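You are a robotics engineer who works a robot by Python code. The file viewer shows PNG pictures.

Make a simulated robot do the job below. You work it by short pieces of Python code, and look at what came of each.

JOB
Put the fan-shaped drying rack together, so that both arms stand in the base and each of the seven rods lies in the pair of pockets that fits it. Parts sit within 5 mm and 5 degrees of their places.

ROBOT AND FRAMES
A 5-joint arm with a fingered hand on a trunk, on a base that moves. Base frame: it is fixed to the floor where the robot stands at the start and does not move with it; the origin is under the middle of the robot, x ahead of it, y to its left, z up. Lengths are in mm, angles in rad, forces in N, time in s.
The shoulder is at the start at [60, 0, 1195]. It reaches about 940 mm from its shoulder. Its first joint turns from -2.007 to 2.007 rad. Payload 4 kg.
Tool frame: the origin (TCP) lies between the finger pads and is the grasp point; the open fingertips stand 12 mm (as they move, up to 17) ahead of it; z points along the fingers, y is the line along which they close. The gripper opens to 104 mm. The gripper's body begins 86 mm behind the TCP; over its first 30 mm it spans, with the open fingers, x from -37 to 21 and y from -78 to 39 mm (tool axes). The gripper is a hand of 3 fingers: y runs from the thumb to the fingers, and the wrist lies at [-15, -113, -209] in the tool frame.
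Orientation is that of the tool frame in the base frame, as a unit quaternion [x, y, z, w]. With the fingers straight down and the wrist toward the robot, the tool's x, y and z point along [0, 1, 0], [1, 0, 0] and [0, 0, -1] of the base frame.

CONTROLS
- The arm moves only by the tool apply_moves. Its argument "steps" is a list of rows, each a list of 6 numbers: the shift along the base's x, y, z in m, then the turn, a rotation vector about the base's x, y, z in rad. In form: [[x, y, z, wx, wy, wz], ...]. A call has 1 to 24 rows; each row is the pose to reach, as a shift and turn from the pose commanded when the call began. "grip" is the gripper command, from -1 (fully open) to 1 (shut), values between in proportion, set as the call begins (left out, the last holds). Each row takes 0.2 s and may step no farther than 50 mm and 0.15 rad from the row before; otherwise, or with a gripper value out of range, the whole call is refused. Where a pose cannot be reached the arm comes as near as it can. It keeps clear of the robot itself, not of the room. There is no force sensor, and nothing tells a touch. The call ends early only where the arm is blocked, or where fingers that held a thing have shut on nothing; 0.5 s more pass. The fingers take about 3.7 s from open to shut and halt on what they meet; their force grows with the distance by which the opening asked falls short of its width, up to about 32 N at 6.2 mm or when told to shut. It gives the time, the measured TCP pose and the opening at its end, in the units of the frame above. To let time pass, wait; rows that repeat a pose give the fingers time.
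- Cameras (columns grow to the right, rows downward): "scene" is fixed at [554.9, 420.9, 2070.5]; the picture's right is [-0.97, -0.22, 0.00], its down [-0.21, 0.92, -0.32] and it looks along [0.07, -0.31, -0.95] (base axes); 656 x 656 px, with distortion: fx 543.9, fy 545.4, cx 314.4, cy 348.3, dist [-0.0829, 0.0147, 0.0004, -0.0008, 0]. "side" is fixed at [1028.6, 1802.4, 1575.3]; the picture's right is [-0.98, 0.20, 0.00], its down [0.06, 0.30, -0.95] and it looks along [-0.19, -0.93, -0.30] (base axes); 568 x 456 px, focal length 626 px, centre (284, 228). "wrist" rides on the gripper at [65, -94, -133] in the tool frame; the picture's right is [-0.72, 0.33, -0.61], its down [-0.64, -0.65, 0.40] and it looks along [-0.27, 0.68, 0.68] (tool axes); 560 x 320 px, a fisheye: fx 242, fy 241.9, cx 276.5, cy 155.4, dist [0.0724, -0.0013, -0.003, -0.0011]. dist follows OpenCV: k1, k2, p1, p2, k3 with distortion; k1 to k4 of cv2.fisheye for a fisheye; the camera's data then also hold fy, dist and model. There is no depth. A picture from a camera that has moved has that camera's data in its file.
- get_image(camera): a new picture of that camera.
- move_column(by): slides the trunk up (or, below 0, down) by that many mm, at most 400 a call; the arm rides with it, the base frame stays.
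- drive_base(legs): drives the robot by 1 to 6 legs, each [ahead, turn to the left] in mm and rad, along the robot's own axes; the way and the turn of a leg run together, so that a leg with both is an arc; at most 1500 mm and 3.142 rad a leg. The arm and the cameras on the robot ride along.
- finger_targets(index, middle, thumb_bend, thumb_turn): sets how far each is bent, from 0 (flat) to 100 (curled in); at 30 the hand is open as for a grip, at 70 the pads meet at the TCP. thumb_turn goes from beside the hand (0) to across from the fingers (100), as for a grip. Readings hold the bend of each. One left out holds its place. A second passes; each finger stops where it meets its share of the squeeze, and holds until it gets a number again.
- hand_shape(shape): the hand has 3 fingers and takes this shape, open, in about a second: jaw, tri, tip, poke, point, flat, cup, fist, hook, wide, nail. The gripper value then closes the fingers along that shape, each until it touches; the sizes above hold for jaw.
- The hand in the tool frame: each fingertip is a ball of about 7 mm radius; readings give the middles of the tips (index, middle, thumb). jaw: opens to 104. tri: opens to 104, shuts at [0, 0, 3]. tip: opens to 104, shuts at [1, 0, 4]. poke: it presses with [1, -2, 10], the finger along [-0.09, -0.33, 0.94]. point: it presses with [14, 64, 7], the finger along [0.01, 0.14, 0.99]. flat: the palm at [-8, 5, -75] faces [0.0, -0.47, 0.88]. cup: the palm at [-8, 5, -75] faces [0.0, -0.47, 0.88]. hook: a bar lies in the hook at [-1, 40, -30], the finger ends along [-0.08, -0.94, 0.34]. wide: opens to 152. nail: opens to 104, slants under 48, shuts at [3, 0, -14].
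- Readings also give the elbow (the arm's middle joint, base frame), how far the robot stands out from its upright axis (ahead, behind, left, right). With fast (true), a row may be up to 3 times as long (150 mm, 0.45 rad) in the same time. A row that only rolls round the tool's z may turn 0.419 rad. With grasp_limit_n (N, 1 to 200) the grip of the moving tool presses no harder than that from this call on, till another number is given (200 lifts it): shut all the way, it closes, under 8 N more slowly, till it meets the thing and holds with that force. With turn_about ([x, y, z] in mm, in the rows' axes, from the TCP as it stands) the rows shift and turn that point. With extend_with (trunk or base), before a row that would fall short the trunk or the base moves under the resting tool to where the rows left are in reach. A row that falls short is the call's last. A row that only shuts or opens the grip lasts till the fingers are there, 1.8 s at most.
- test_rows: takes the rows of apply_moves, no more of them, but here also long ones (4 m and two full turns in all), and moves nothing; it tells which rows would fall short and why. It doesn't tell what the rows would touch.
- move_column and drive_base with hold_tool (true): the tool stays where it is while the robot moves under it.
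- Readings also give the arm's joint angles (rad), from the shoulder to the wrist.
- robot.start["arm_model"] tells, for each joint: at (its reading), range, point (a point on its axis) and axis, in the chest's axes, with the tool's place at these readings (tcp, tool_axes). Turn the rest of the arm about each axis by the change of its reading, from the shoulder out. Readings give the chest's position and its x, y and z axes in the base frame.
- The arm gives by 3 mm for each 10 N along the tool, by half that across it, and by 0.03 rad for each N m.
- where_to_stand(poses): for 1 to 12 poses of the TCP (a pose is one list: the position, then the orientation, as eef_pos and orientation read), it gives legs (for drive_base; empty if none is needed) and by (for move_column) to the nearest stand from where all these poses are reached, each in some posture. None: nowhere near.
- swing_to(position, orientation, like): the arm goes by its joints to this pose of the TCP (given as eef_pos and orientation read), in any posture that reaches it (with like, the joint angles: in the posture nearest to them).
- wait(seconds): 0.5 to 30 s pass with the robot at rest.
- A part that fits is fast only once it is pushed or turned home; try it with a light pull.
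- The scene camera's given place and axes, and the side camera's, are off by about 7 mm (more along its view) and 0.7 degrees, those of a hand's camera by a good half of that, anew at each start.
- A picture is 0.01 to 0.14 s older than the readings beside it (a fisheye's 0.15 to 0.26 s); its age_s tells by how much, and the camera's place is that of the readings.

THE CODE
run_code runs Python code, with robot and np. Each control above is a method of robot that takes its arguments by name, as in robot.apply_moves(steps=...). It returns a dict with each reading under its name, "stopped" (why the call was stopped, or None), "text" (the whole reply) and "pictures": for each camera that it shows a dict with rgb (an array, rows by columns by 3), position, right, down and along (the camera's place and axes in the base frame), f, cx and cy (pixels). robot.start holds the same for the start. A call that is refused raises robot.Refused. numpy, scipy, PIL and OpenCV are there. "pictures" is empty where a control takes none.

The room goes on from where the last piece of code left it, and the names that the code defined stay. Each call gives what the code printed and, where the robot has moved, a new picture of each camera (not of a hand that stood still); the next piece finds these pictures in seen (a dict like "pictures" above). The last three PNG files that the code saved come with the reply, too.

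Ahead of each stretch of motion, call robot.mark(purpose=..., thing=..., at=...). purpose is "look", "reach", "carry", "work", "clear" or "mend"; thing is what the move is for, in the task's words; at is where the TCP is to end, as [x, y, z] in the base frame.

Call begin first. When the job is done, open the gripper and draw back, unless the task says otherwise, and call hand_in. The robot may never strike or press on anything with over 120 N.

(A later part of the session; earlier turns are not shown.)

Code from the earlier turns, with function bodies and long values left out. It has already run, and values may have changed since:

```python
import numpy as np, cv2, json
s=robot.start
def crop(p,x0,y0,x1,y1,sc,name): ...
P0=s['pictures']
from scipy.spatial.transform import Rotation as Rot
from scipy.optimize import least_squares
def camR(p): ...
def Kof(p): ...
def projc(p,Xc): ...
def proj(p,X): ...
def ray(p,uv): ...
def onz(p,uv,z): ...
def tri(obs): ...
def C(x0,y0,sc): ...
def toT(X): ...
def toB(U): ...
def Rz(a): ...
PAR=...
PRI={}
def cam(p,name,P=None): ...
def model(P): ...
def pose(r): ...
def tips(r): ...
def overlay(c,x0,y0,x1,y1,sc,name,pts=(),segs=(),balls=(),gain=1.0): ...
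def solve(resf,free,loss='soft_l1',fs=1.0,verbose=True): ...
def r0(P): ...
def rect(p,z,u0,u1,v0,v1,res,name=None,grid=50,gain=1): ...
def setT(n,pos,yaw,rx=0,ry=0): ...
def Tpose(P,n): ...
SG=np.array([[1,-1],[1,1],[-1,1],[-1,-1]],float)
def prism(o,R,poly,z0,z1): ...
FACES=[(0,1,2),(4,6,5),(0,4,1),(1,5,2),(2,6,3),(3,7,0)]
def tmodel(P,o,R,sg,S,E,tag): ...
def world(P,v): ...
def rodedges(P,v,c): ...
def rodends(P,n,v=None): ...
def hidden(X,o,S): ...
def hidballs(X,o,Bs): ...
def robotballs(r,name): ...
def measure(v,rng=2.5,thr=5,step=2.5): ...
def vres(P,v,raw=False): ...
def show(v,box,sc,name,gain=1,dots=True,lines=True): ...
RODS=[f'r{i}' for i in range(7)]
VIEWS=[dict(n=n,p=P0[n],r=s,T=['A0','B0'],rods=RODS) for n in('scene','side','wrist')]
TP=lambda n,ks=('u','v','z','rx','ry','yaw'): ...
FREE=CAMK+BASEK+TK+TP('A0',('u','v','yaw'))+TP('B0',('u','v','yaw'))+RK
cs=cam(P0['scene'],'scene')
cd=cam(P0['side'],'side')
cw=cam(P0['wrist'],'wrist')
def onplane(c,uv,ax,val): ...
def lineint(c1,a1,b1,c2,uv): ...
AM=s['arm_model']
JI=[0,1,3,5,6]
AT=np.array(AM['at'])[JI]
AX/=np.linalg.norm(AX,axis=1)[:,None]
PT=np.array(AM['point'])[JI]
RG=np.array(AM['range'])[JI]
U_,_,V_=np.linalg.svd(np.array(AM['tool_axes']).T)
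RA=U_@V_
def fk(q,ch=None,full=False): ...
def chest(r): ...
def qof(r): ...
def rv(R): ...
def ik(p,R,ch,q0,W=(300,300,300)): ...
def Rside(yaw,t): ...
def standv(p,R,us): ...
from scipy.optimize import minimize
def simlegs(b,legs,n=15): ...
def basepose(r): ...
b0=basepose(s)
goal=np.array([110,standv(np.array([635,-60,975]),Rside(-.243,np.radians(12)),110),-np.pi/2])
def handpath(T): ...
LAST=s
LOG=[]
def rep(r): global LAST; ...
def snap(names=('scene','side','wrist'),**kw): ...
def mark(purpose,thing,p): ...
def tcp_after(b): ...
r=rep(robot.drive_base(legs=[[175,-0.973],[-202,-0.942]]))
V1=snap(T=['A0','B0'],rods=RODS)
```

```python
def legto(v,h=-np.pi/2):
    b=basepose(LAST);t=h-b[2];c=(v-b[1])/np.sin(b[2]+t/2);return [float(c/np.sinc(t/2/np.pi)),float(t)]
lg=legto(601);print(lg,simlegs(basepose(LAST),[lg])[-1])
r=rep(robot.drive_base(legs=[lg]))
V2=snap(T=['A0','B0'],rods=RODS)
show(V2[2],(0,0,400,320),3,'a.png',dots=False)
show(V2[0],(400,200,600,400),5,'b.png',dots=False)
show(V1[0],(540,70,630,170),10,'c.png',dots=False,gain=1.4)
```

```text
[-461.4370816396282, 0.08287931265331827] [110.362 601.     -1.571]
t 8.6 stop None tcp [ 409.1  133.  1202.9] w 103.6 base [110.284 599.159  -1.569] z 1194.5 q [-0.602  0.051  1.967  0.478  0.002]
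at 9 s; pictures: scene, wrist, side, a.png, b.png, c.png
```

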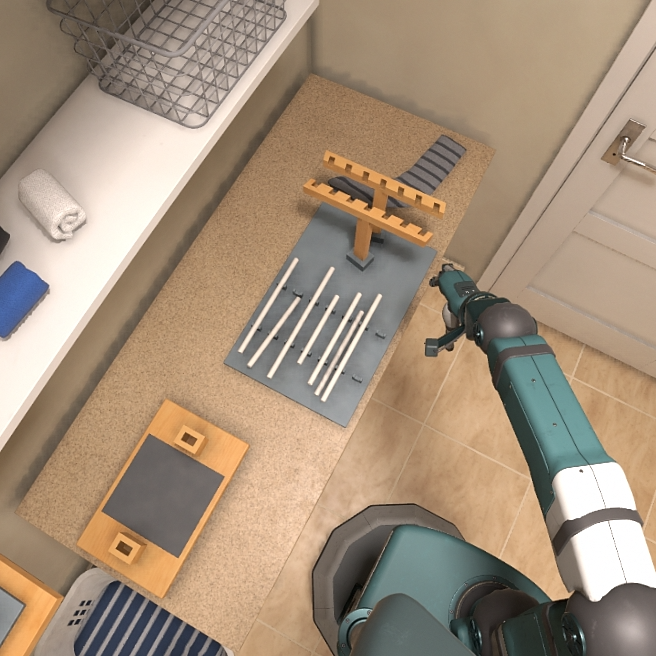

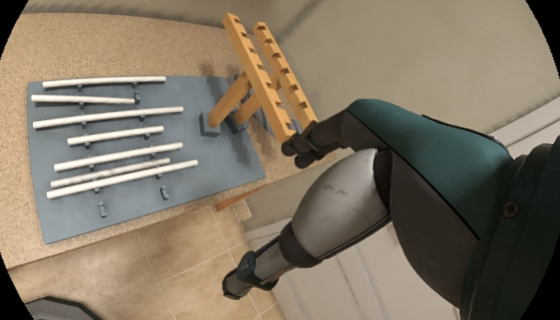

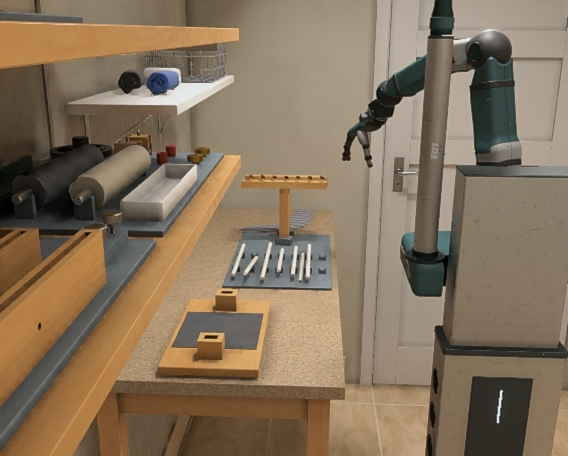

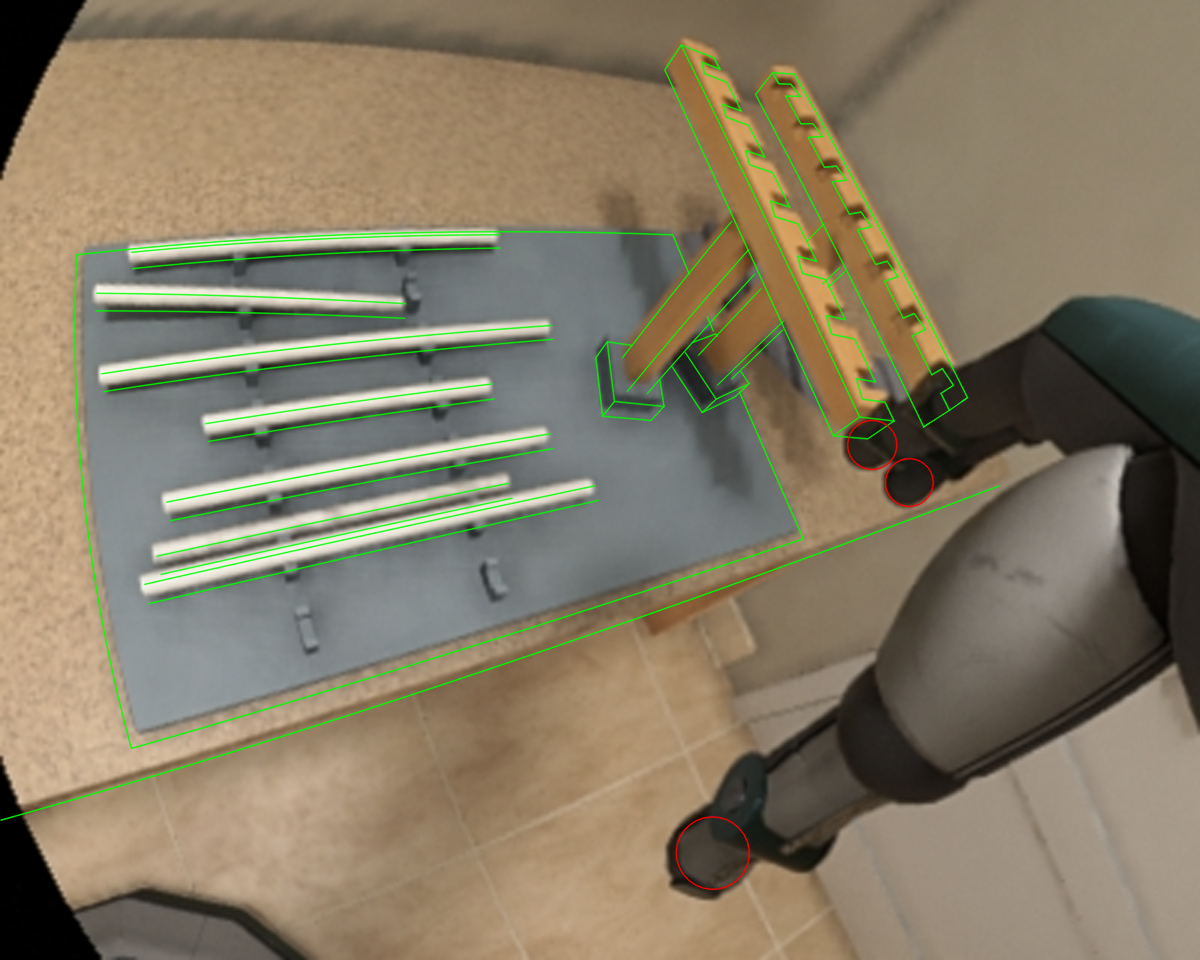

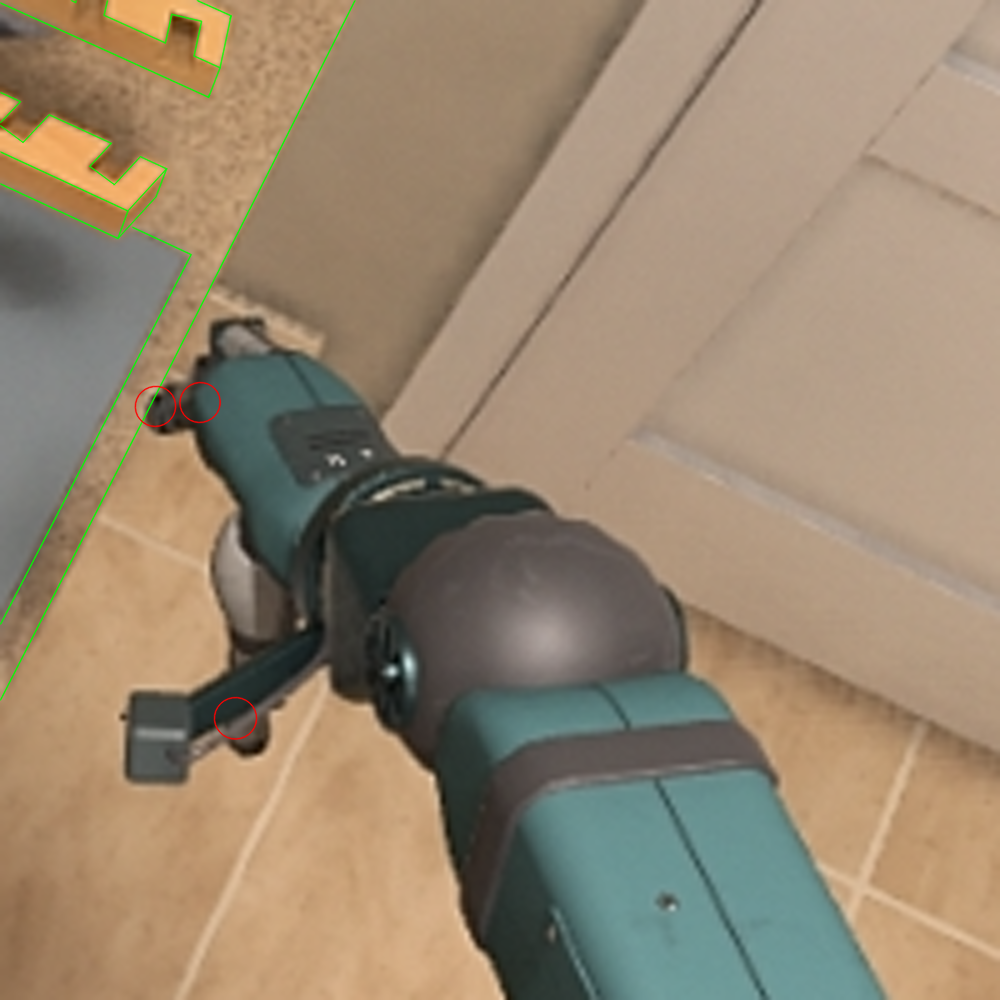

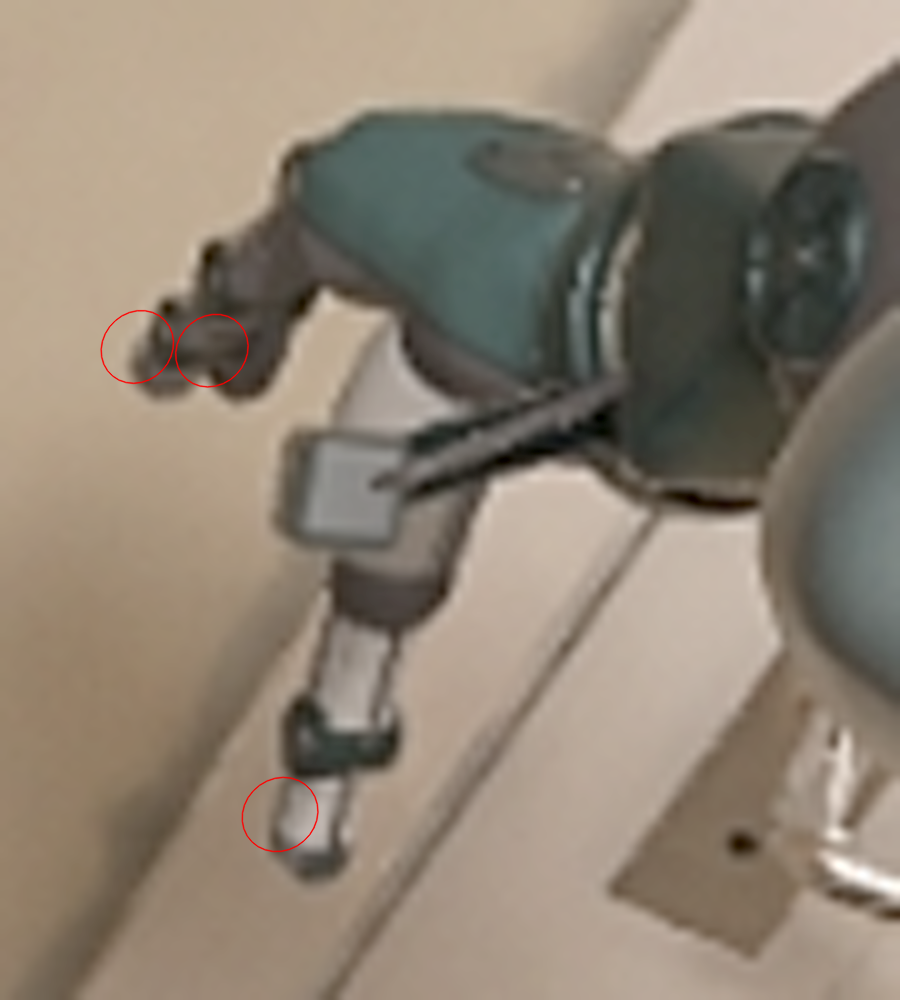

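```python
_cam=cam
NV=[0]
def cam(p,name,P=None):
    P=P or PAR;c=_cam(p,name,P)
    if 'id' in p:
        d=np.array([P[p['id']+str(i)] for i in range(6)]);Rr=Rot.from_rotvec(d[3:]).as_matrix()
        c['position']=p['tcp']+d[:3]+Rr@(c['position']-p['tcp'])
        for k in('right','down','along'):c[k]=Rr@c[k]
    return c
NK=[]
def addnoise(v):
    NV[0]+=1;i_=f'n{NV[0]}_';v['p']['id']=i_;v['p']['tcp']=pose(v['r'])[0]
    for i in range(6):PAR[i_+str(i)]=0.;PRI[i_+str(i)]=(0,.4 if i<3 else .001);NK.append(i_+str(i))
    return [i_+str(i) for i in range(6)]
for v in(VIEWS[2],V1[2],V2[2]):addnoise(v)
_world=world
def world(P,v):
    S,E=_world(P,v)
    E=[(a,b,'x' if (t=='board' and abs(a[2]-P['tz'])<1e-6 and abs(b[2]-P['tz'])<1e-6) else t) for a,b,t in E]
    return S,E
wc=C(0,0,3)
PP=[(V2[2],'mat_nearL',wc(85,248)),(V2[2],'mat_nearR',wc(138,731)),(V2[2],'mat_farR',wc(798,530))]
def pres(P):
    M=model(P);return np.concatenate([(proj(cam(v['p'],v['n'],P),M[k])[0]-uv)/.05 for v,k,uv in PP])
solve(lambda P:np.concatenate([vres(P,v) for v in VIEWS]+[pres(P)]),FREE+NK,verbose=False)
VIEWS+=[V1[2],V2[2]]
PAR['r2z']=PAR['mz']+5;PAR['r2u']=PAR['r3u']-22.5
for v in VIEWS:v['skip']=['x']
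for it in range(3):
    print([measure(v,2 if it==0 else 1.5) for v in VIEWS])
    solve(lambda P:np.concatenate([vres(P,v) for v in VIEWS]),FREE+NK,verbose=it==2)
print([np.sqrt(np.mean(vres(PAR,v,True)**2)).round(2) for v in VIEWS])
show(V2[2],(0,0,400,320),3,'a.png',dots=True)
show(V2[2],(180,0,330,170),7,'b.png',dots=False)
show(V1[0],(540,70,630,170),10,'c.png',dots=False,gain=1.4)
```

```text
[1595, 631, 276, 85, 1044]
[1587, 631, 265, 98, 1066]
[1590, 632, 259, 96, 1077]
rms 0.58 3764 scene0=5.46(1.5) scene1=-13.62(1.9) scene2=2.93(3.3) scene3=0.007947(0.0013) scene4=0.01217(0.0012) scene5=0.004597(0.0016) side0=5.24(3.2) side1=0.1387(3) side2=-2.74(4.1) side3=-0.002952(0.00071) side4=7.461e-05(0.0016) side5=0.003319(0.001) wrist0=1.51(1.9) wrist1=1.53(1.4) wrist2=2.72(2.1) wrist3=-0.002758(0.0015) wrist4=0.01247(0.0014) wrist5=0.0002676(0.0013) bu=754.63(1.4) bv=641.80(1.4) byaw=0.003436(0.0017) bW=108.96(0.28) bL=179.57(0.41) bz=880.35(3) tz=856.29(3) gW=98.35(0.23) gL=95.58(0.23) gdz=2.92(0.21) sv=125.59(0.28) sW=26.99(0.11) sL=21.05(0.11) sz=927.30(3) hW=15.19(0.17) hL=9.28(0.14) mu=638.09(0.99) mv=77.60(0.9) myaw=0.0007369(0.0017) mW=160.51(0.35) mL=250.58(0.43) mz=866.07(3.1) gu0=460.35(0.73) gv1=839.57(1.5) gyaw=0.003196(0.0016) pW=15.40(0.21) pL=9.04(0.28) H=224.75(3) cW=138.43(0.59) cL=13.16(0.083) ct=23.56(0.22) co=-0.2281(0.27) sl=0.2478(0.014) kW=6.35(0.084) kp=40.15(0.16) ke=2.60(0.28) oW=26.79(0.22) oL=20.97(0.23) oz=890.37(3.1) oAu=638.26(1.1) oAv=-59.29(1.1) oAyaw=-0.2392(0.0098) oBu=638.92(1.2) oBv=-139.20(1.2) oByaw=0.2609(0.016) A0u=639.01(1.1) A0v=-60.69(1.1) A0yaw=-0.2408(0.014) B0u=639.01(1.1) B0v=-141.05(1.2) B0yaw=0.2461(0.014) r0u=638.03(1) r0z=887.61(3.1) r0a=-0.0001302(0.0023) r1u=725.24(1.2) r1z=887.53(3.1) r1a=0.06141(0.0044) r2u=570.49(0.88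) r2z=873.70(3.1) r2a=0.002519(0.0022) r3u=593.81(0.92) r3z=887.78(3.1) r3a=-0.00039(0.002) r4u=770.26(1.2) r4z=887.75(3.1) r4a=-3.678e-05(0.0022) r5u=549.93(0.84) r5z=887.00(3.1) r5a=0.0002401(0.0019) r6u=681.84(1.1) r6z=887.81(3.1) r6a=-0.0002275(0.0019) r1b=0.1221(0.0075) rr=5.30(0.032) n1_0=0.02821(0.4) n1_1=-0.0005962(0.4) n1_2=-0.04451(0.37) n1_3=0.0005274(0.001) n1_4=4.07e-05(0.00092) n1_5=-0.0009131(0.0011) n2_0=-0.1619(0.43) n2_1=0.006835(0.39) n2_2=-0.1655(0.44) n2_3=-0.0001952(0.001) n2_4=0.0005408(0.0012) n2_5=0.0004949(0.00094) n3_0=0.1397(0.42) n3_1=0.01435(0.39) n3_2=0.2216(0.42) n3_3=0.0004844(0.001) n3_4=-9.474e-05(0.00088) n3_5=0.0003971(0.00087)
[np.float64(0.2), np.float64(0.28), np.float64(0.28), np.float64(0.43), np.float64(0.29)]
at 9 s; pictures: a.png, b.png, c.png
```

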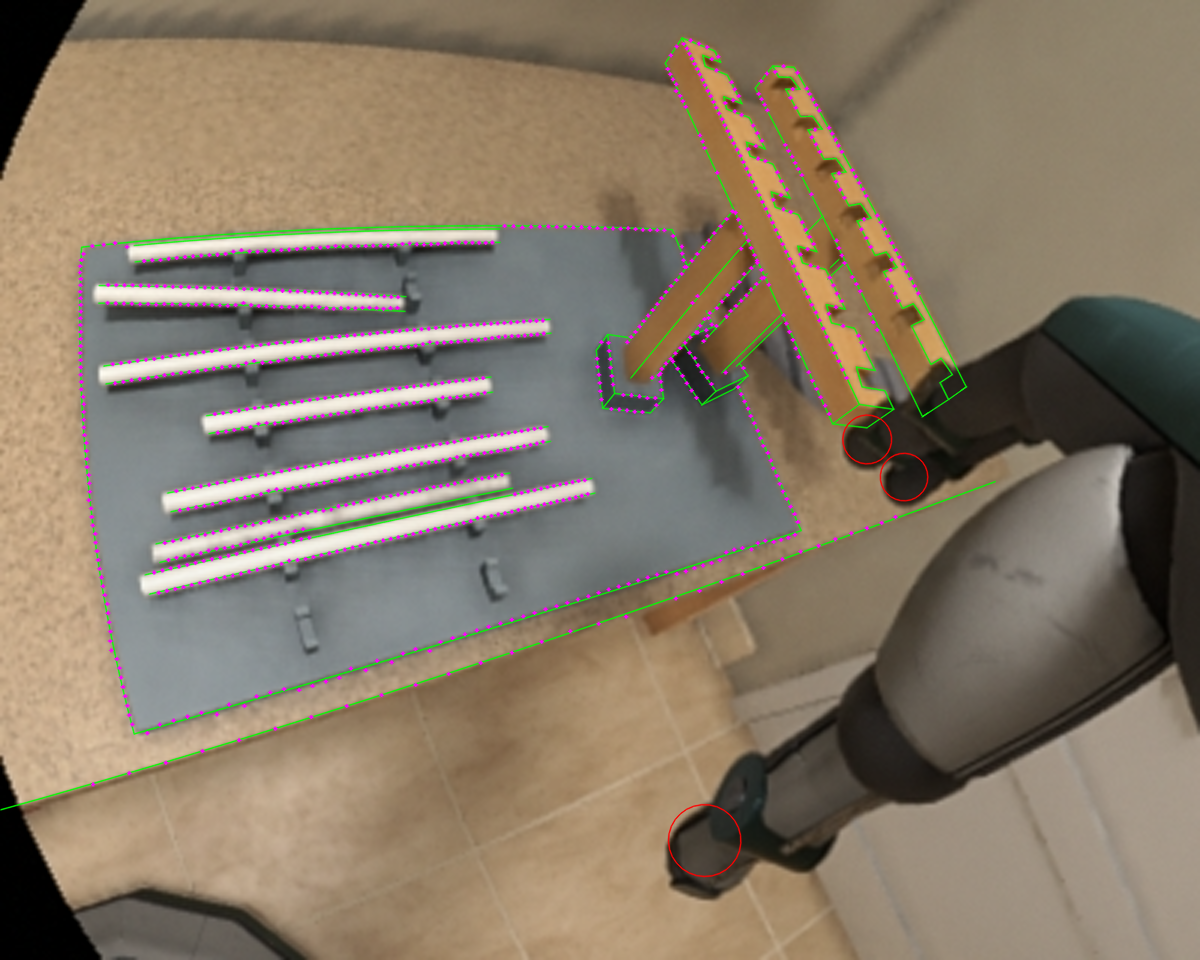

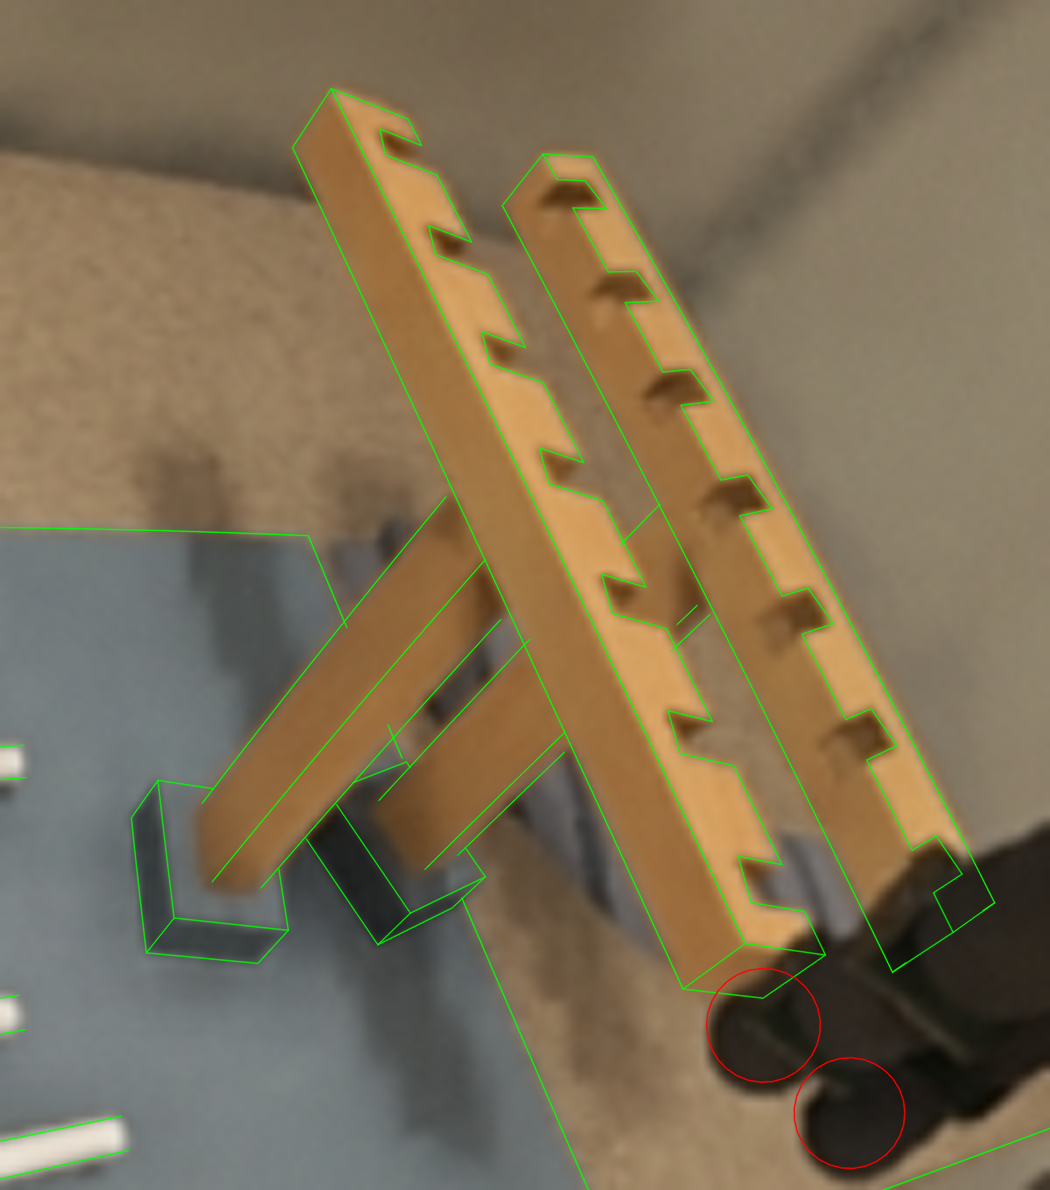

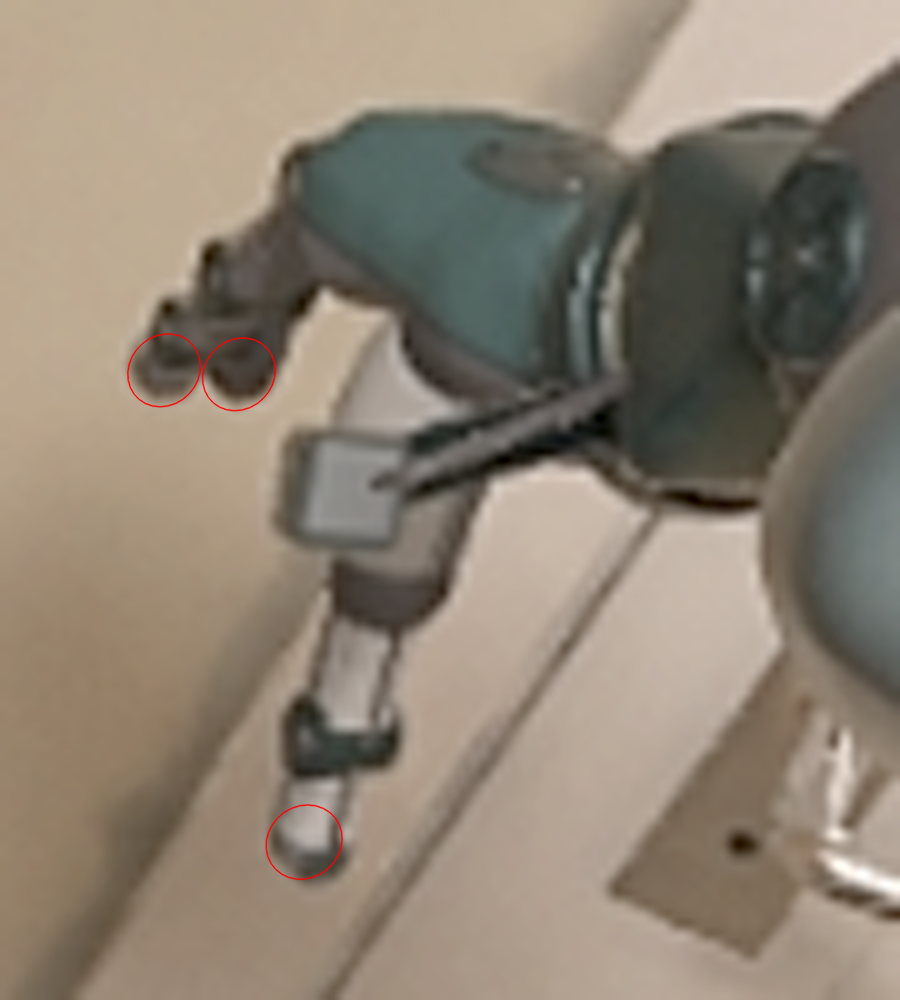

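```python
from scipy.interpolate import CubicSpline, PchipInterpolator
def gw(w): return float(np.clip(1-w/52.,-1,1))
def rowsq(qs):
    ch=chest(LAST);p0,R0=fk(qof(LAST),ch);out=[]
    for q in qs:
        p,R=fk(q,ch);out.append([float(x) for x in np.r_[toB(p-p0)/1000,toB(rv(R@R0.T))]])
    return out
def ikm(p,R,q0=None,W=(1000,1000,3)):
    ch=chest(LAST);p0,R0=fk(qof(LAST),ch);pm,Rm=pose(LAST)
    return ik(np.array(p,float)-(pm-p0),R,ch,qof(LAST) if q0 is None else q0,W)
def spline(qs,n=None,vmax=42,wmax=.13,ease=True):
    qs=np.array([qof(LAST)]+list(qs));ch=chest(LAST)
    def cost(Q):
        F=[fk(q,ch) for q in Q];return np.array([max(np.linalg.norm(a[0]-b[0])/vmax,np.linalg.norm(rv(a[1]@b[1].T))/wmax,1e-6) for a,b in zip(F,F[1:])])
    t=np.r_[0,np.cumsum(cost(qs))];sp=PchipInterpolator(t,qs);tt=np.linspace(0,t[-1],120);c=np.r_[0,np.cumsum(cost(sp(tt)))]
    n=n or int(np.ceil(c[-1]+(1.7 if ease else 0)))
    w=np.ones(n)
    if ease and n>=4: w[0]=.45;w[1]=.85;w[-1]=.3;w[-2]=.7
    return sp(np.interp(np.cumsum(w)/w.sum()*c[-1],c,tt))
def handballs(p,R,w):
    B=[];h=w/2+7
    def cap(a,b,r0,r1,n=6):
        for t in np.linspace(0,1,n):B.append((p+R@(np.array(a)*(1-t)+np.array(b)*t),r0+(r1-r0)*t))
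    for t,k,b in(([6,h,3],[12,h*.55+30,-35],[14,30,-85]),([-11,h,4],[-15,h*.55+30,-35],[-15,30,-85]),([0,-h,3],[0,-h*.5-25,-35],[0,-40,-75])):
        cap(t,k,8,12);cap(k,b,12,14)
    cap([0,-40,-70],[0,-40,-110],20,22);cap([-8,15,-95],[-15,-71,-153],30,42);cap([-15,-71,-153],[-15,-113,-209],45,52);cap([15,-71,-153],[65,-94,-133],12,24)
    return B
def clearance(B,S):
    X=np.array([b[0] for b in B]);r=np.array([b[1] for b in B]);out=[]
    for V in S:
        cen=V.mean(0);D=[]
        for a,b,c in FACES:
            n=np.cross(V[b]-V[a],V[c]-V[a]);n/=np.linalg.norm(n)
            if n@(cen-V[a])>0:n=-n
            D.append((X-V[a])@n)
        D=np.array(D);out.append((np.where(D.max(0)>0,np.linalg.norm(np.maximum(D,0),axis=0),D.max(0))-r).min())
    return np.array(out)
def tsolids(ns):
    S=[]
    for n in ns: tmodel(PAR,*Tpose(PAR,n),1 if n[0]=='A' else -1,S,[],'')
    return S
TILT=np.radians(12)
RgA=Rside(-.244,TILT);pgA=np.array([638.7,-60.3,975])-3.5*RgA[:,2]
qg,e=ikm(pgA,RgA,[-.7,1,1.5,-1,1.5]);print(qg,e)
qp,e=ikm(pgA-45*RgA[:,2],RgA,qg);print(qp,e)
qw,e=ikm([520,5,1015],RgA,qg);qw[4]-=.15;print(qw,e)
Q=spline([qw,qp]);print(len(Q))
for q in list(Q)+[qg]:
    p,R=fk(q,chest(LAST));B=handballs(p,R,50);print(p.round(),clearance(B,tsolids(['A0','B0'])).round(),min(b[0][2]-b[1] for b in B).round())
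print(robot.test_rows(steps=rowsq(Q))['text'])
```

```text
[-0.671  1.218  1.326 -0.807  1.443] [-0.    -0.    -0.     0.    -0.     0.003]
[-0.636  1.127  1.513 -0.902  1.443] [ 0.     0.     0.    -0.     0.    -0.032]
[-0.597  0.924  1.904 -1.09   1.293] [ 0.001  0.001  0.    -0.     0.    -0.071]
19
[ 417.  123. 1204.] [266. 198. 319. 238.] 1191.0
[ 432.  104. 1206.] [250. 180. 300. 223.] 1191.0
[ 448.   84. 1211.] [234. 164. 282. 209.] 1192.0
[ 464.   65. 1216.] [223. 153. 266. 198.] 1195.0
[ 478.   48. 1220.] [216. 147. 254. 190.] 1197.0
[ 490.   33. 1224.] [210. 144. 244. 184.] 1199.0
[ 501.   21. 1226.] [205. 142. 234. 178.] 1200.0
[ 511.   10. 1225.] [192. 136. 225. 171.] 1198.0
[ 518.    2. 1219.] [178. 125. 213. 161.] 1191.0
[ 524.   -4. 1205.] [161. 111. 197. 145.] 1178.0
[ 528.   -7. 1180.] [141.  88. 176. 122.] 1147.0
[ 530.   -8. 1144.] [119.  49. 152.  96.] 1105.0
[ 529.   -5. 1103.] [103.   8. 138.  80.] 1066.0
[ 526.   -2. 1063.] [ 97.   4. 136.  80.] 1033.0
[ 522.    4. 1023.] [102.  19. 143.  88.] 999.0
[529.   0. 988.] [ 95.  45. 135.  95.] 968.0
[560. -25. 985.] [59. 39. 95. 78.] 960.0
[583. -42. 986.] [37. 34. 68. 66.] 958.0
[593. -49. 985.] [29. 36. 57. 63.] 957.0
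[635. -60. 975.] [15. 45. 32. 66.] 948.0
every row is in reach
fingertips at the last pose, as now bent (base frame): [[533.0, -252.0, 990.0], [531.0, -251.0, 974.0], [592.0, -150.0, 985.0]]
at 9 s; pictures: scene, wrist, side
```

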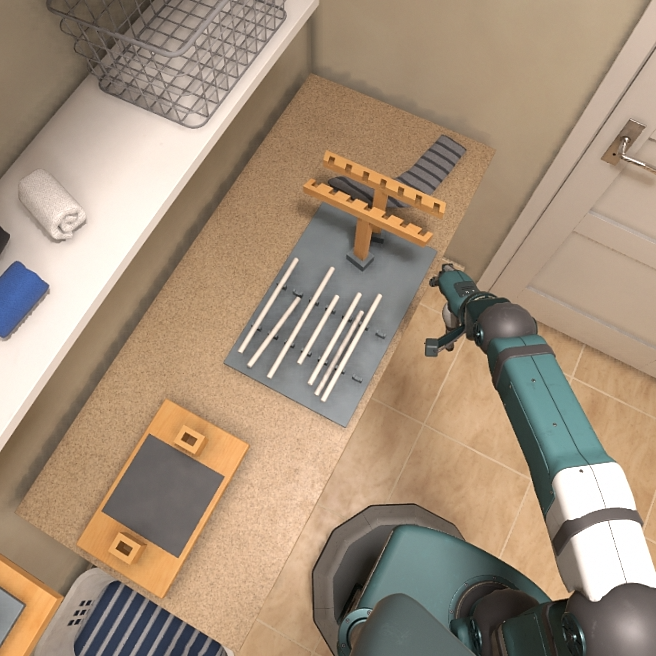

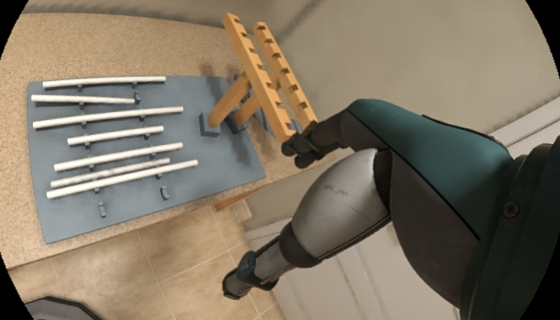

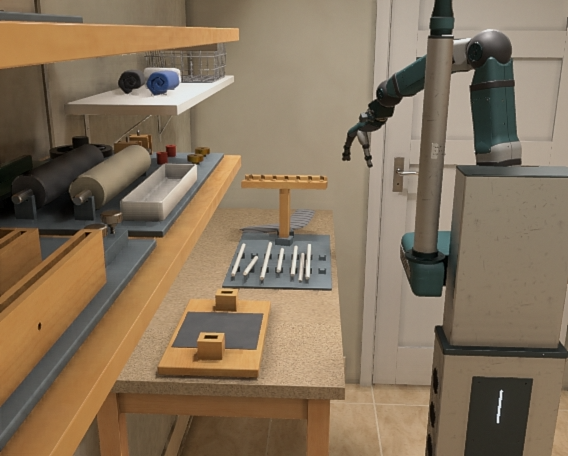

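```python
def xof(q,ch): return np.r_[fk(q,ch)[0],q[1]+q[2]+q[3],q[4]]
def qofx(x,ch,q0):
    mk=lambda a:np.r_[a,x[3]-a[1]-a[2],x[4]]
    a=np.array(q0[:3],float)
    for i in range(30):
        p=fk(mk(a),ch)[0];e=x[:3]-p
        if np.linalg.norm(e)<1e-3:break
        J=np.array([(fk(mk(a+1e-5*d),ch)[0]-p)/1e-5 for d in np.eye(3)]).T;st=np.linalg.solve(J,e);a+=st*min(1,.3/abs(st).max())
    q=mk(a);assert np.linalg.norm(e)<.01 and (q>RG[:,0]).all() and (q<RG[:,1]).all(),(x,q);return q
def spline(qs,n=None,vmax=42,wmax=.13,ease=True):
    qs=np.array([qof(LAST)]+list(qs));ch=chest(LAST);X=np.array([xof(q,ch) for q in qs])
    def cost(Q):
        F=[fk(q,ch) for q in Q];return np.array([max(np.linalg.norm(a[0]-b[0])/vmax,np.linalg.norm(rv(a[1]@b[1].T))/wmax,1e-6) for a,b in zip(F,F[1:])])
    t=np.r_[0,np.cumsum(cost(qs))];sp=PchipInterpolator(t,X);sq=PchipInterpolator(t,qs)
    Qf=lambda tt:np.array([qofx(x,ch,q) for x,q in zip(sp(tt),sq(tt))])
    tt=np.linspace(0,t[-1],50);c=np.r_[0,np.cumsum(cost(Qf(tt)))]
    if n is None:
        n=int(np.ceil(c[-1]))
        if ease and c[-1]>1.3:n=int(np.ceil(c[-1]+1.7))
    w=np.ones(n)
    if ease and n>=4: w[0]=.45;w[1]=.85;w[-1]=.3;w[-2]=.7
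    return Qf(np.interp(np.cumsum(w)/w.sum()*c[-1],c,tt))
qw,e=ikm([515,15,1015],RgA,qg);qw[4]-=.25;qw=qofx(np.r_[515,15,1015,1.88,1.15],chest(LAST),qw)
Q=spline([qw,qp]);print(len(Q))
cl=[]
for q in Q:
    p,R=fk(q,chest(LAST));B=handballs(p,R,50);cl.append(clearance(B,tsolids(['A0','B0'])).min());print(p.round(),cl[-1].round(),min(b[0][2]-b[1] for b in B).round())
if min(cl)>22:
    mark('reach','first arm',pgA)
    r=rep(robot.apply_moves(steps=rowsq(Q),grip=gw(50)));print(r['text'],qp,pgA-45*RgA[:,2])
    V3=snap(T=['A0','B0'],rods=RODS,skip=['x']);show(V3[2],(80,0,480,320),3,'a.png',dots=False)
```

```text
15
[ 409.  132. 1193.] 204.0 1181.0
[ 411.  130. 1175.] 194.0 1162.0
[ 415.  124. 1154.] 180.0 1140.0
[ 421.  117. 1135.] 164.0 1119.0
[ 429.  107. 1116.] 147.0 1099.0
[ 439.   95. 1097.] 129.0 1080.0
[ 451.   82. 1080.] 109.0 1063.0
[ 464.   68. 1063.] 90.0 1046.0
[ 479.   52. 1048.] 69.0 1031.0
[ 494.   36. 1033.] 49.0 1017.0
[ 511.   19. 1018.] 32.0 1003.0
[ 532.   -0. 1005.] 22.0 989.0
[562. -25. 994.] 25.0 976.0
[583. -42. 988.] 31.0 963.0
[593. -49. 985.] 29.0 957.0
t 12.0 stop None tcp [592.6 -47.8 983.8] w 49.6 base [110.348 599.694  -1.57 ] z 1194.5 q [-0.637  1.126  1.517 -0.906  1.442]
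time: 12.0
eef_pos: [560.0, -199.5, 983.8]
orientation: [0.749, -0.205, 0.607, 0.168]
width: 49.6
shape: jaw
bend: [51.0, 51.0, 51.0, 100.0]
fingertips: [[6.9, 32.6, 4.0], [-11.3, 33.1, 3.8], [0.2, -33.5, 2.9]]
joint angles: [-0.637, 1.126, 0.0, 1.517, 0.0, -0.906, 1.442]
elbow: [364.2, 190.7, 1304.5]
joints allow a turn about the tool's z of: [0.349, 0.0]
trunk travel left (down, up): [-708.0, 282.0]
robot x, y, heading: [260.6, 549.0, -1.832]
stands out: [703.0, 286.0, 506.0, 326.0]
chest position: [261.8, 550.7, 1194.5]
chest axes: [[-0.2576, -0.9662, 0.0], [0.9662, -0.2576, -0.0002], [0.0002, 0.0, 1.0]] [-0.636  1.127  1.513 -0.902  1.443] [592.665 -48.839 985.084]
at 12 s; pictures: scene, wrist, side, a.png
```

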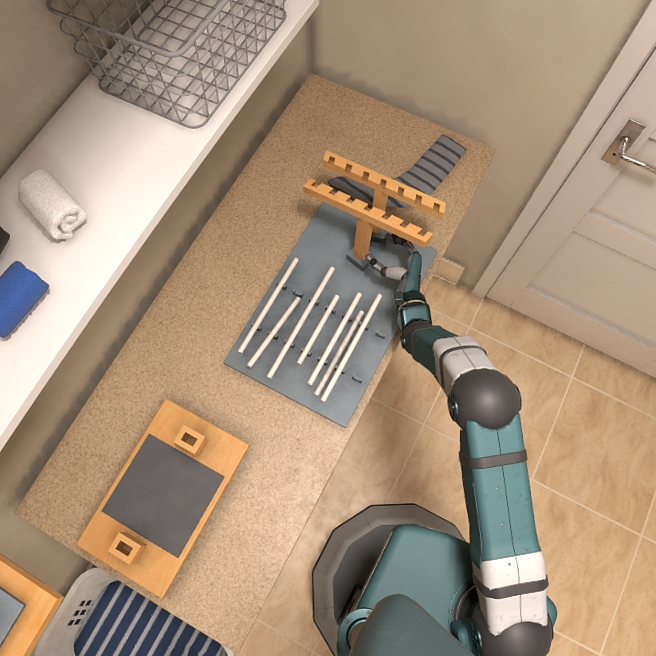

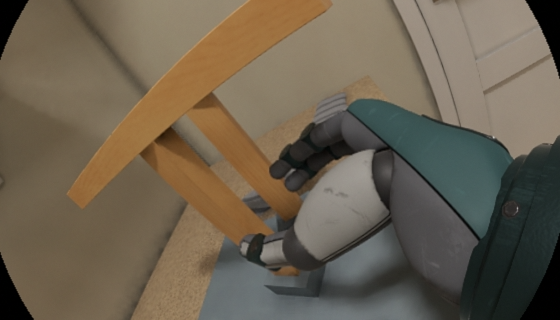

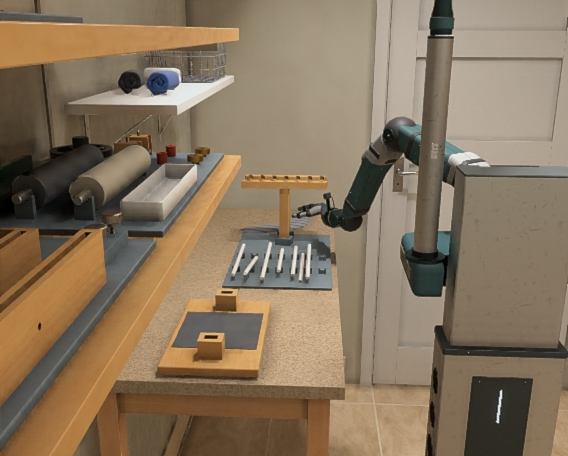

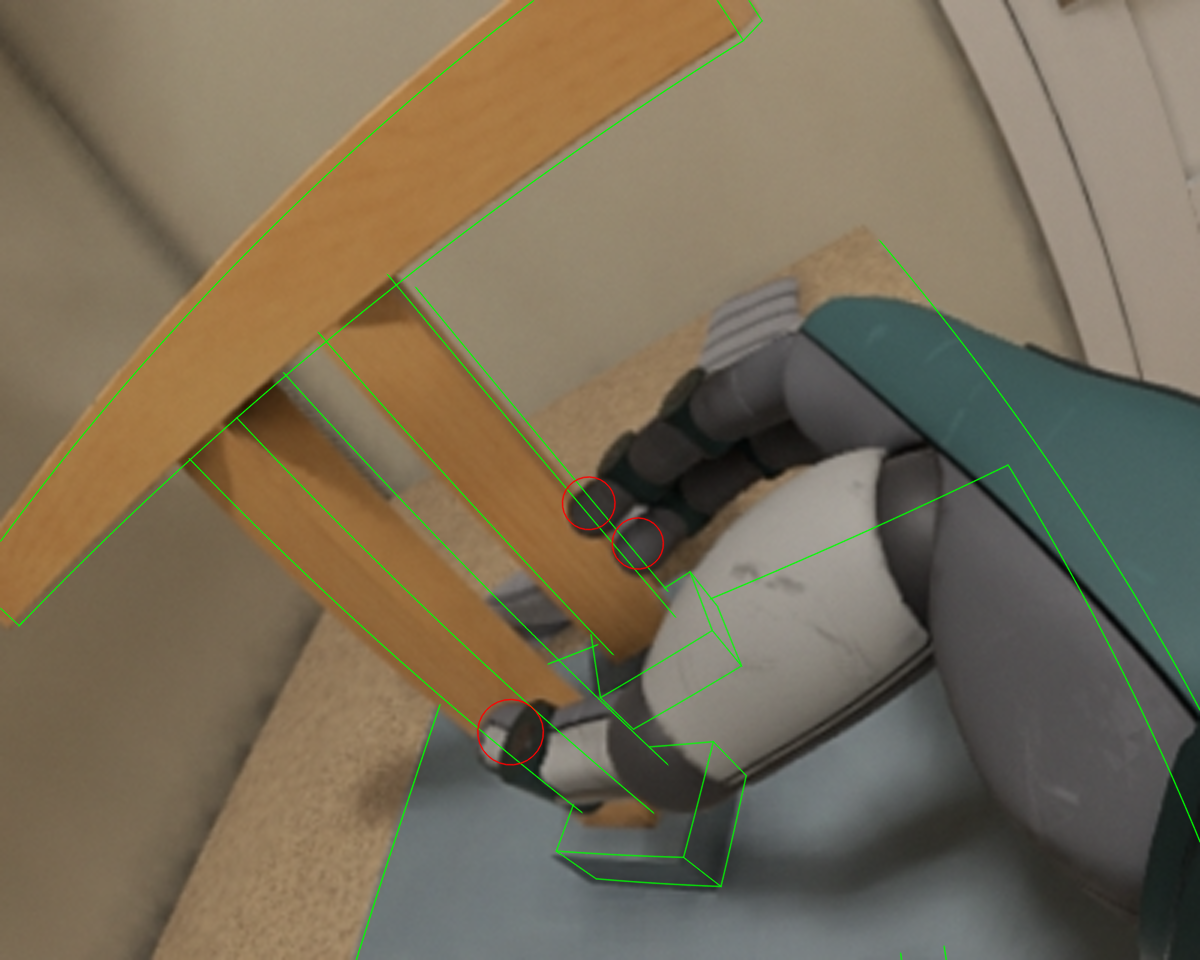

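```python
addnoise(V3[2]);VIEWS.append(V3[2])
for k in('A0rx','A0ry','B0rx','B0ry'):
    FREE.append(k)
def refit(extra=(),its=(3,1.5,1.5),views=None):
    views=views or VIEWS
    for it,rg in enumerate(its):
        n=[measure(v,rg if v is views[-1] else 1.5) for v in views]
        solve(lambda P:np.concatenate([vres(P,v) for v in views]),list(dict.fromkeys(FREE+NK+list(extra))),verbose=it==len(its)-1)
    print(n,[float(np.sqrt(np.mean(vres(PAR,v,True)**2)).round(2)) for v in views])
refit()
show(V3[2],(80,0,480,320),3,'a.png',dots=True)
c=cam(V3[2]['p'],'wrist');p,R=pose(LAST)
segs=[]
for h in(110,125,135):
    V=p+(np.c_[SG*[15,9],np.full(4,-h)]+[3.5,0,0])@(R@Rside(0,TILT).T).T
    segs+=[(V[i],V[(i+1)%4]) for i in range(4)]
overlay(c,220,170,420,320,5,'b.png',segs=segs);
```

```text
rms 0.55 4114 scene0=6.20(1.4) scene1=-12.21(1.6) scene2=3.38(1.4) scene3=0.006977(0.0012) scene4=0.01271(0.0011) scene5=0.005806(0.0013) side0=8.73(2.9) side1=-1.07(1.5) side2=0.4577(3) side3=-0.003291(0.0007) side4=0.001602(0.0013) side5=0.00328(0.00099) wrist0=1.88(0.51) wrist1=1.28(0.51) wrist2=1.63(0.79) wrist3=-0.004101(0.0012) wrist4=0.01211(0.0011) wrist5=0.001(0.0011) bu=753.08(1.3) bv=641.71(0.9) byaw=0.004911(0.0014) bW=108.70(0.25) bL=179.09(0.32) bz=882.74(0.91) tz=858.68(0.95) gW=98.11(0.19) gL=95.33(0.19) gdz=2.98(0.21) sv=125.25(0.22) sW=26.92(0.1) sL=20.99(0.11) sz=929.63(0.87) hW=15.15(0.17) hL=9.25(0.13) mu=637.75(0.64) mv=78.09(0.77) myaw=0.001127(0.0014) mW=160.04(0.28) mL=250.64(0.38) mz=868.42(0.86) gu0=460.36(0.45) gv1=837.94(1.3) gyaw=0.004424(0.0013) pW=15.24(0.11) pL=8.82(0.15) H=227.36(0.67) cW=138.52(0.42) cL=13.04(0.075) ct=23.87(0.11) co=0.4233(0.29) sl=0.2292(0.0097) kW=6.35(0.081) kp=40.15(0.12) ke=3.33(0.31) oW=26.76(0.18) oL=20.99(0.22) oz=892.77(0.85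) oAu=638.16(0.62) oAv=-58.16(0.95) oAyaw=-0.2495(0.0045) oBu=638.56(0.61) oBv=-138.03(1.1) oByaw=0.2535(0.016) A0u=639.36(0.58) A0v=-58.70(1.1) A0yaw=-0.2177(0.0095) B0u=638.84(0.68) B0v=-139.13(1.2) B0yaw=0.2311(0.0094) r0u=637.49(0.69) r0z=890.11(0.97) r0a=-0.0021(0.0021) r1u=724.30(0.88) r1z=890.08(0.93) r1a=0.05997(0.0043) r2u=570.09(0.63) r2z=876.19(1.1) r2a=0.0007853(0.002) r3u=593.34(0.63) r3z=890.40(1) r3a=-0.001906(0.0018) r4u=769.34(0.88) r4z=890.48(0.96) r4a=-0.00171(0.0019) r5u=549.59(0.58) r5z=889.40(1.1) r5a=-0.001314(0.0016) r6u=681.15(0.75) r6z=890.46(0.94) r6a=-0.002001(0.0017) r1b=0.121(0.0075) rr=5.28(0.031) A0rx=0.003024(0.003) A0ry=-0.005203(0.0012) B0rx=-0.003706(0.0033) B0ry=-0.002081(0.002) n1_0=0.09521(0.41) n1_1=-0.02691(0.4) n1_2=-0.09172(0.39) n1_3=-0.0001681(0.0009) n1_4=2.405e-06(0.00092) n1_5=-0.0005946(0.00093) n2_0=0.09802(0.39) n2_1=0.1451(0.42) n2_2=-0.09638(0.41) n2_3=0.0001594(0.00098) n2_4=-4.54e-05(0.00095) n2_5=0.0002214(0.00084) n3_0=-0.1782(0.42) n3_1=0.4782(0.6) n3_2=0.5228(0.55) n3_3=0.0004478(0.00095) n3_4=-0.0004616(0.0009) n3_5=0.0006224(0.00084) n4_0=-0.007007(0.39) n4_1=-1.83(0.87) n4_2=-0.1722(0.44) n4_3=0.0001246(0.00093) n4_4=0.0004676(0.00089) n4_5=-0.0003238(0.001)
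[1597, 630, 267, 94, 1091, 315] [0.21, 0.29, 0.27, 0.35, 0.29, 0.39]
at 12 s; pictures: a.png, b.png
```

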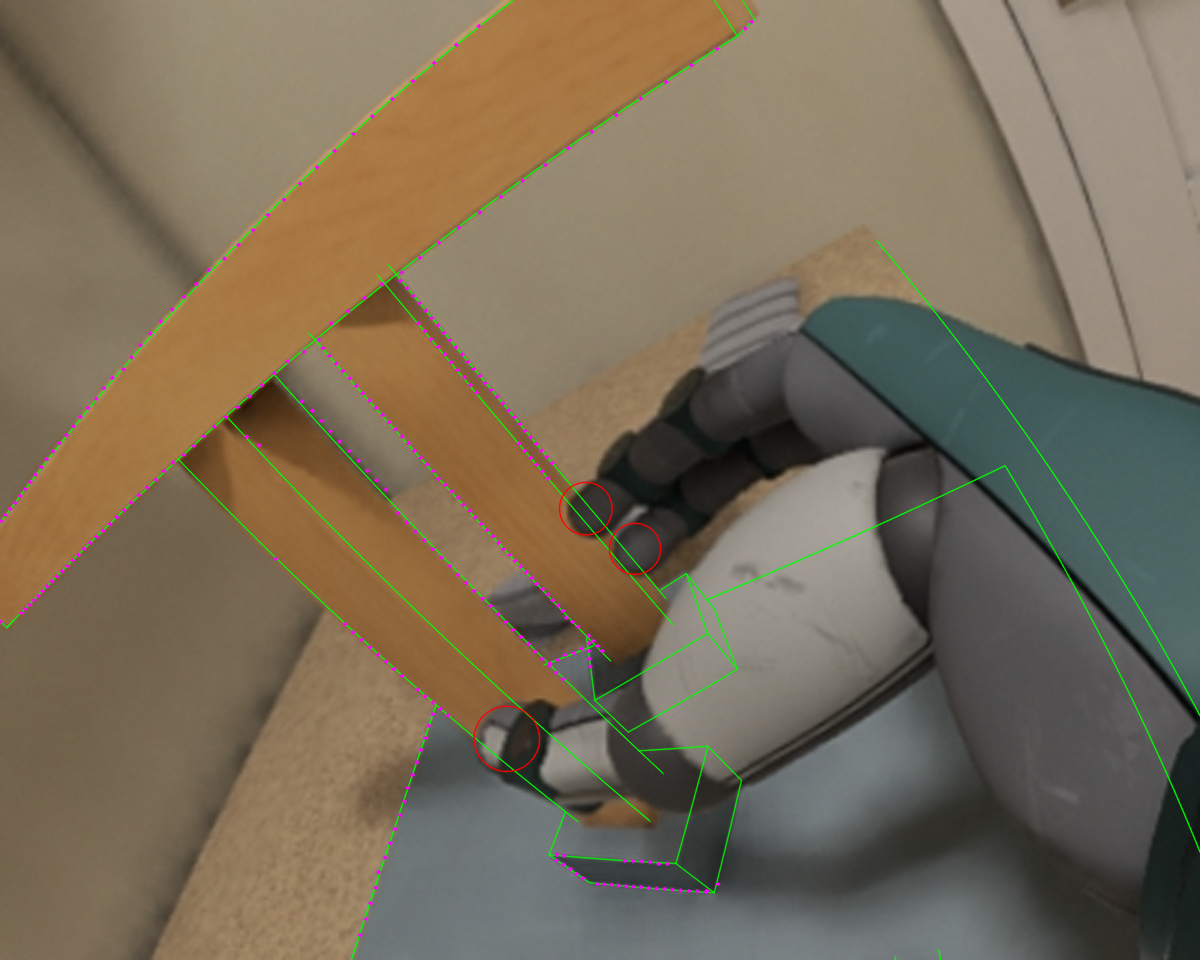

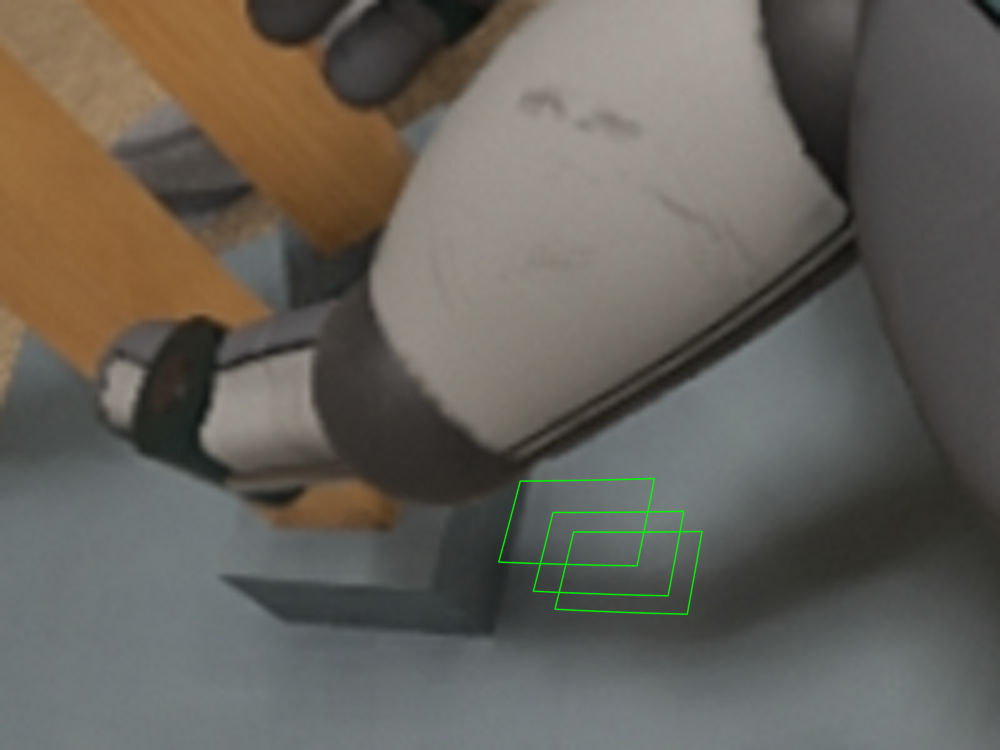

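```python
pgA=np.array([638.8,-57.4,985])-3.5*RgA[:,2]
qg,e=ikm(pgA,RgA);print(qg,e,pgA)
r=rep(robot.apply_moves(steps=rowsq(spline([qg],vmax=22)),grip=gw(36)))
Z=[0.]*6
r=rep(robot.apply_moves(steps=[Z],grip=1));print(r['text'])
V4=snap(T=['A0','B0'],rods=RODS,skip=['x']);show(V4[2],(80,0,480,320),3,'a.png',dots=False)
```

```text
[-0.674  1.186  1.356 -0.805  1.444] [-0.    -0.     0.     0.    -0.     0.005] [635.478 -56.573 985.728]
t 13.3 stop None tcp [632.7 -59.2 986.7] w 33.3 base [110.374 599.598  -1.57 ] z 1194.5 q [-0.672  1.189  1.353 -0.803  1.443]
t 15.4 stop None tcp [633.1 -59.2 987.2] w 9.2 base [110.593 599.553  -1.57 ] z 1194.5 q [-0.672  1.187  1.354 -0.801  1.445]
time: 15.4
eef_pos: [596.2, -221.0, 987.2]
orientation: [0.753, -0.194, 0.609, 0.156]
width: 9.2
shape: jaw
bend: [67.0, 66.0, 65.0, 100.0]
fingertips: [[7.1, 12.4, 4.2], [-9.7, 11.7, 4.0], [0.3, -14.6, 2.7]]
joint angles: [-0.672, 1.187, 0.0, 1.354, 0.0, -0.801, 1.445]
elbow: [380.3, 189.7, 1288.1]
joints allow a turn about the tool's z of: [0.349, 0.0]
trunk travel left (down, up): [-708.0, 282.0]
robot x, y, heading: [260.6, 549.0, -1.832]
stands out: [702.0, 286.0, 543.0, 326.0]
chest position: [262.0, 550.5, 1194.5]
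chest axes: [[-0.2576, -0.9663, -0.0001], [0.9663, -0.2576, -0.0004], [0.0003, -0.0002, 1.0]]
at 15 s; pictures: scene, wrist, side, a.png
```

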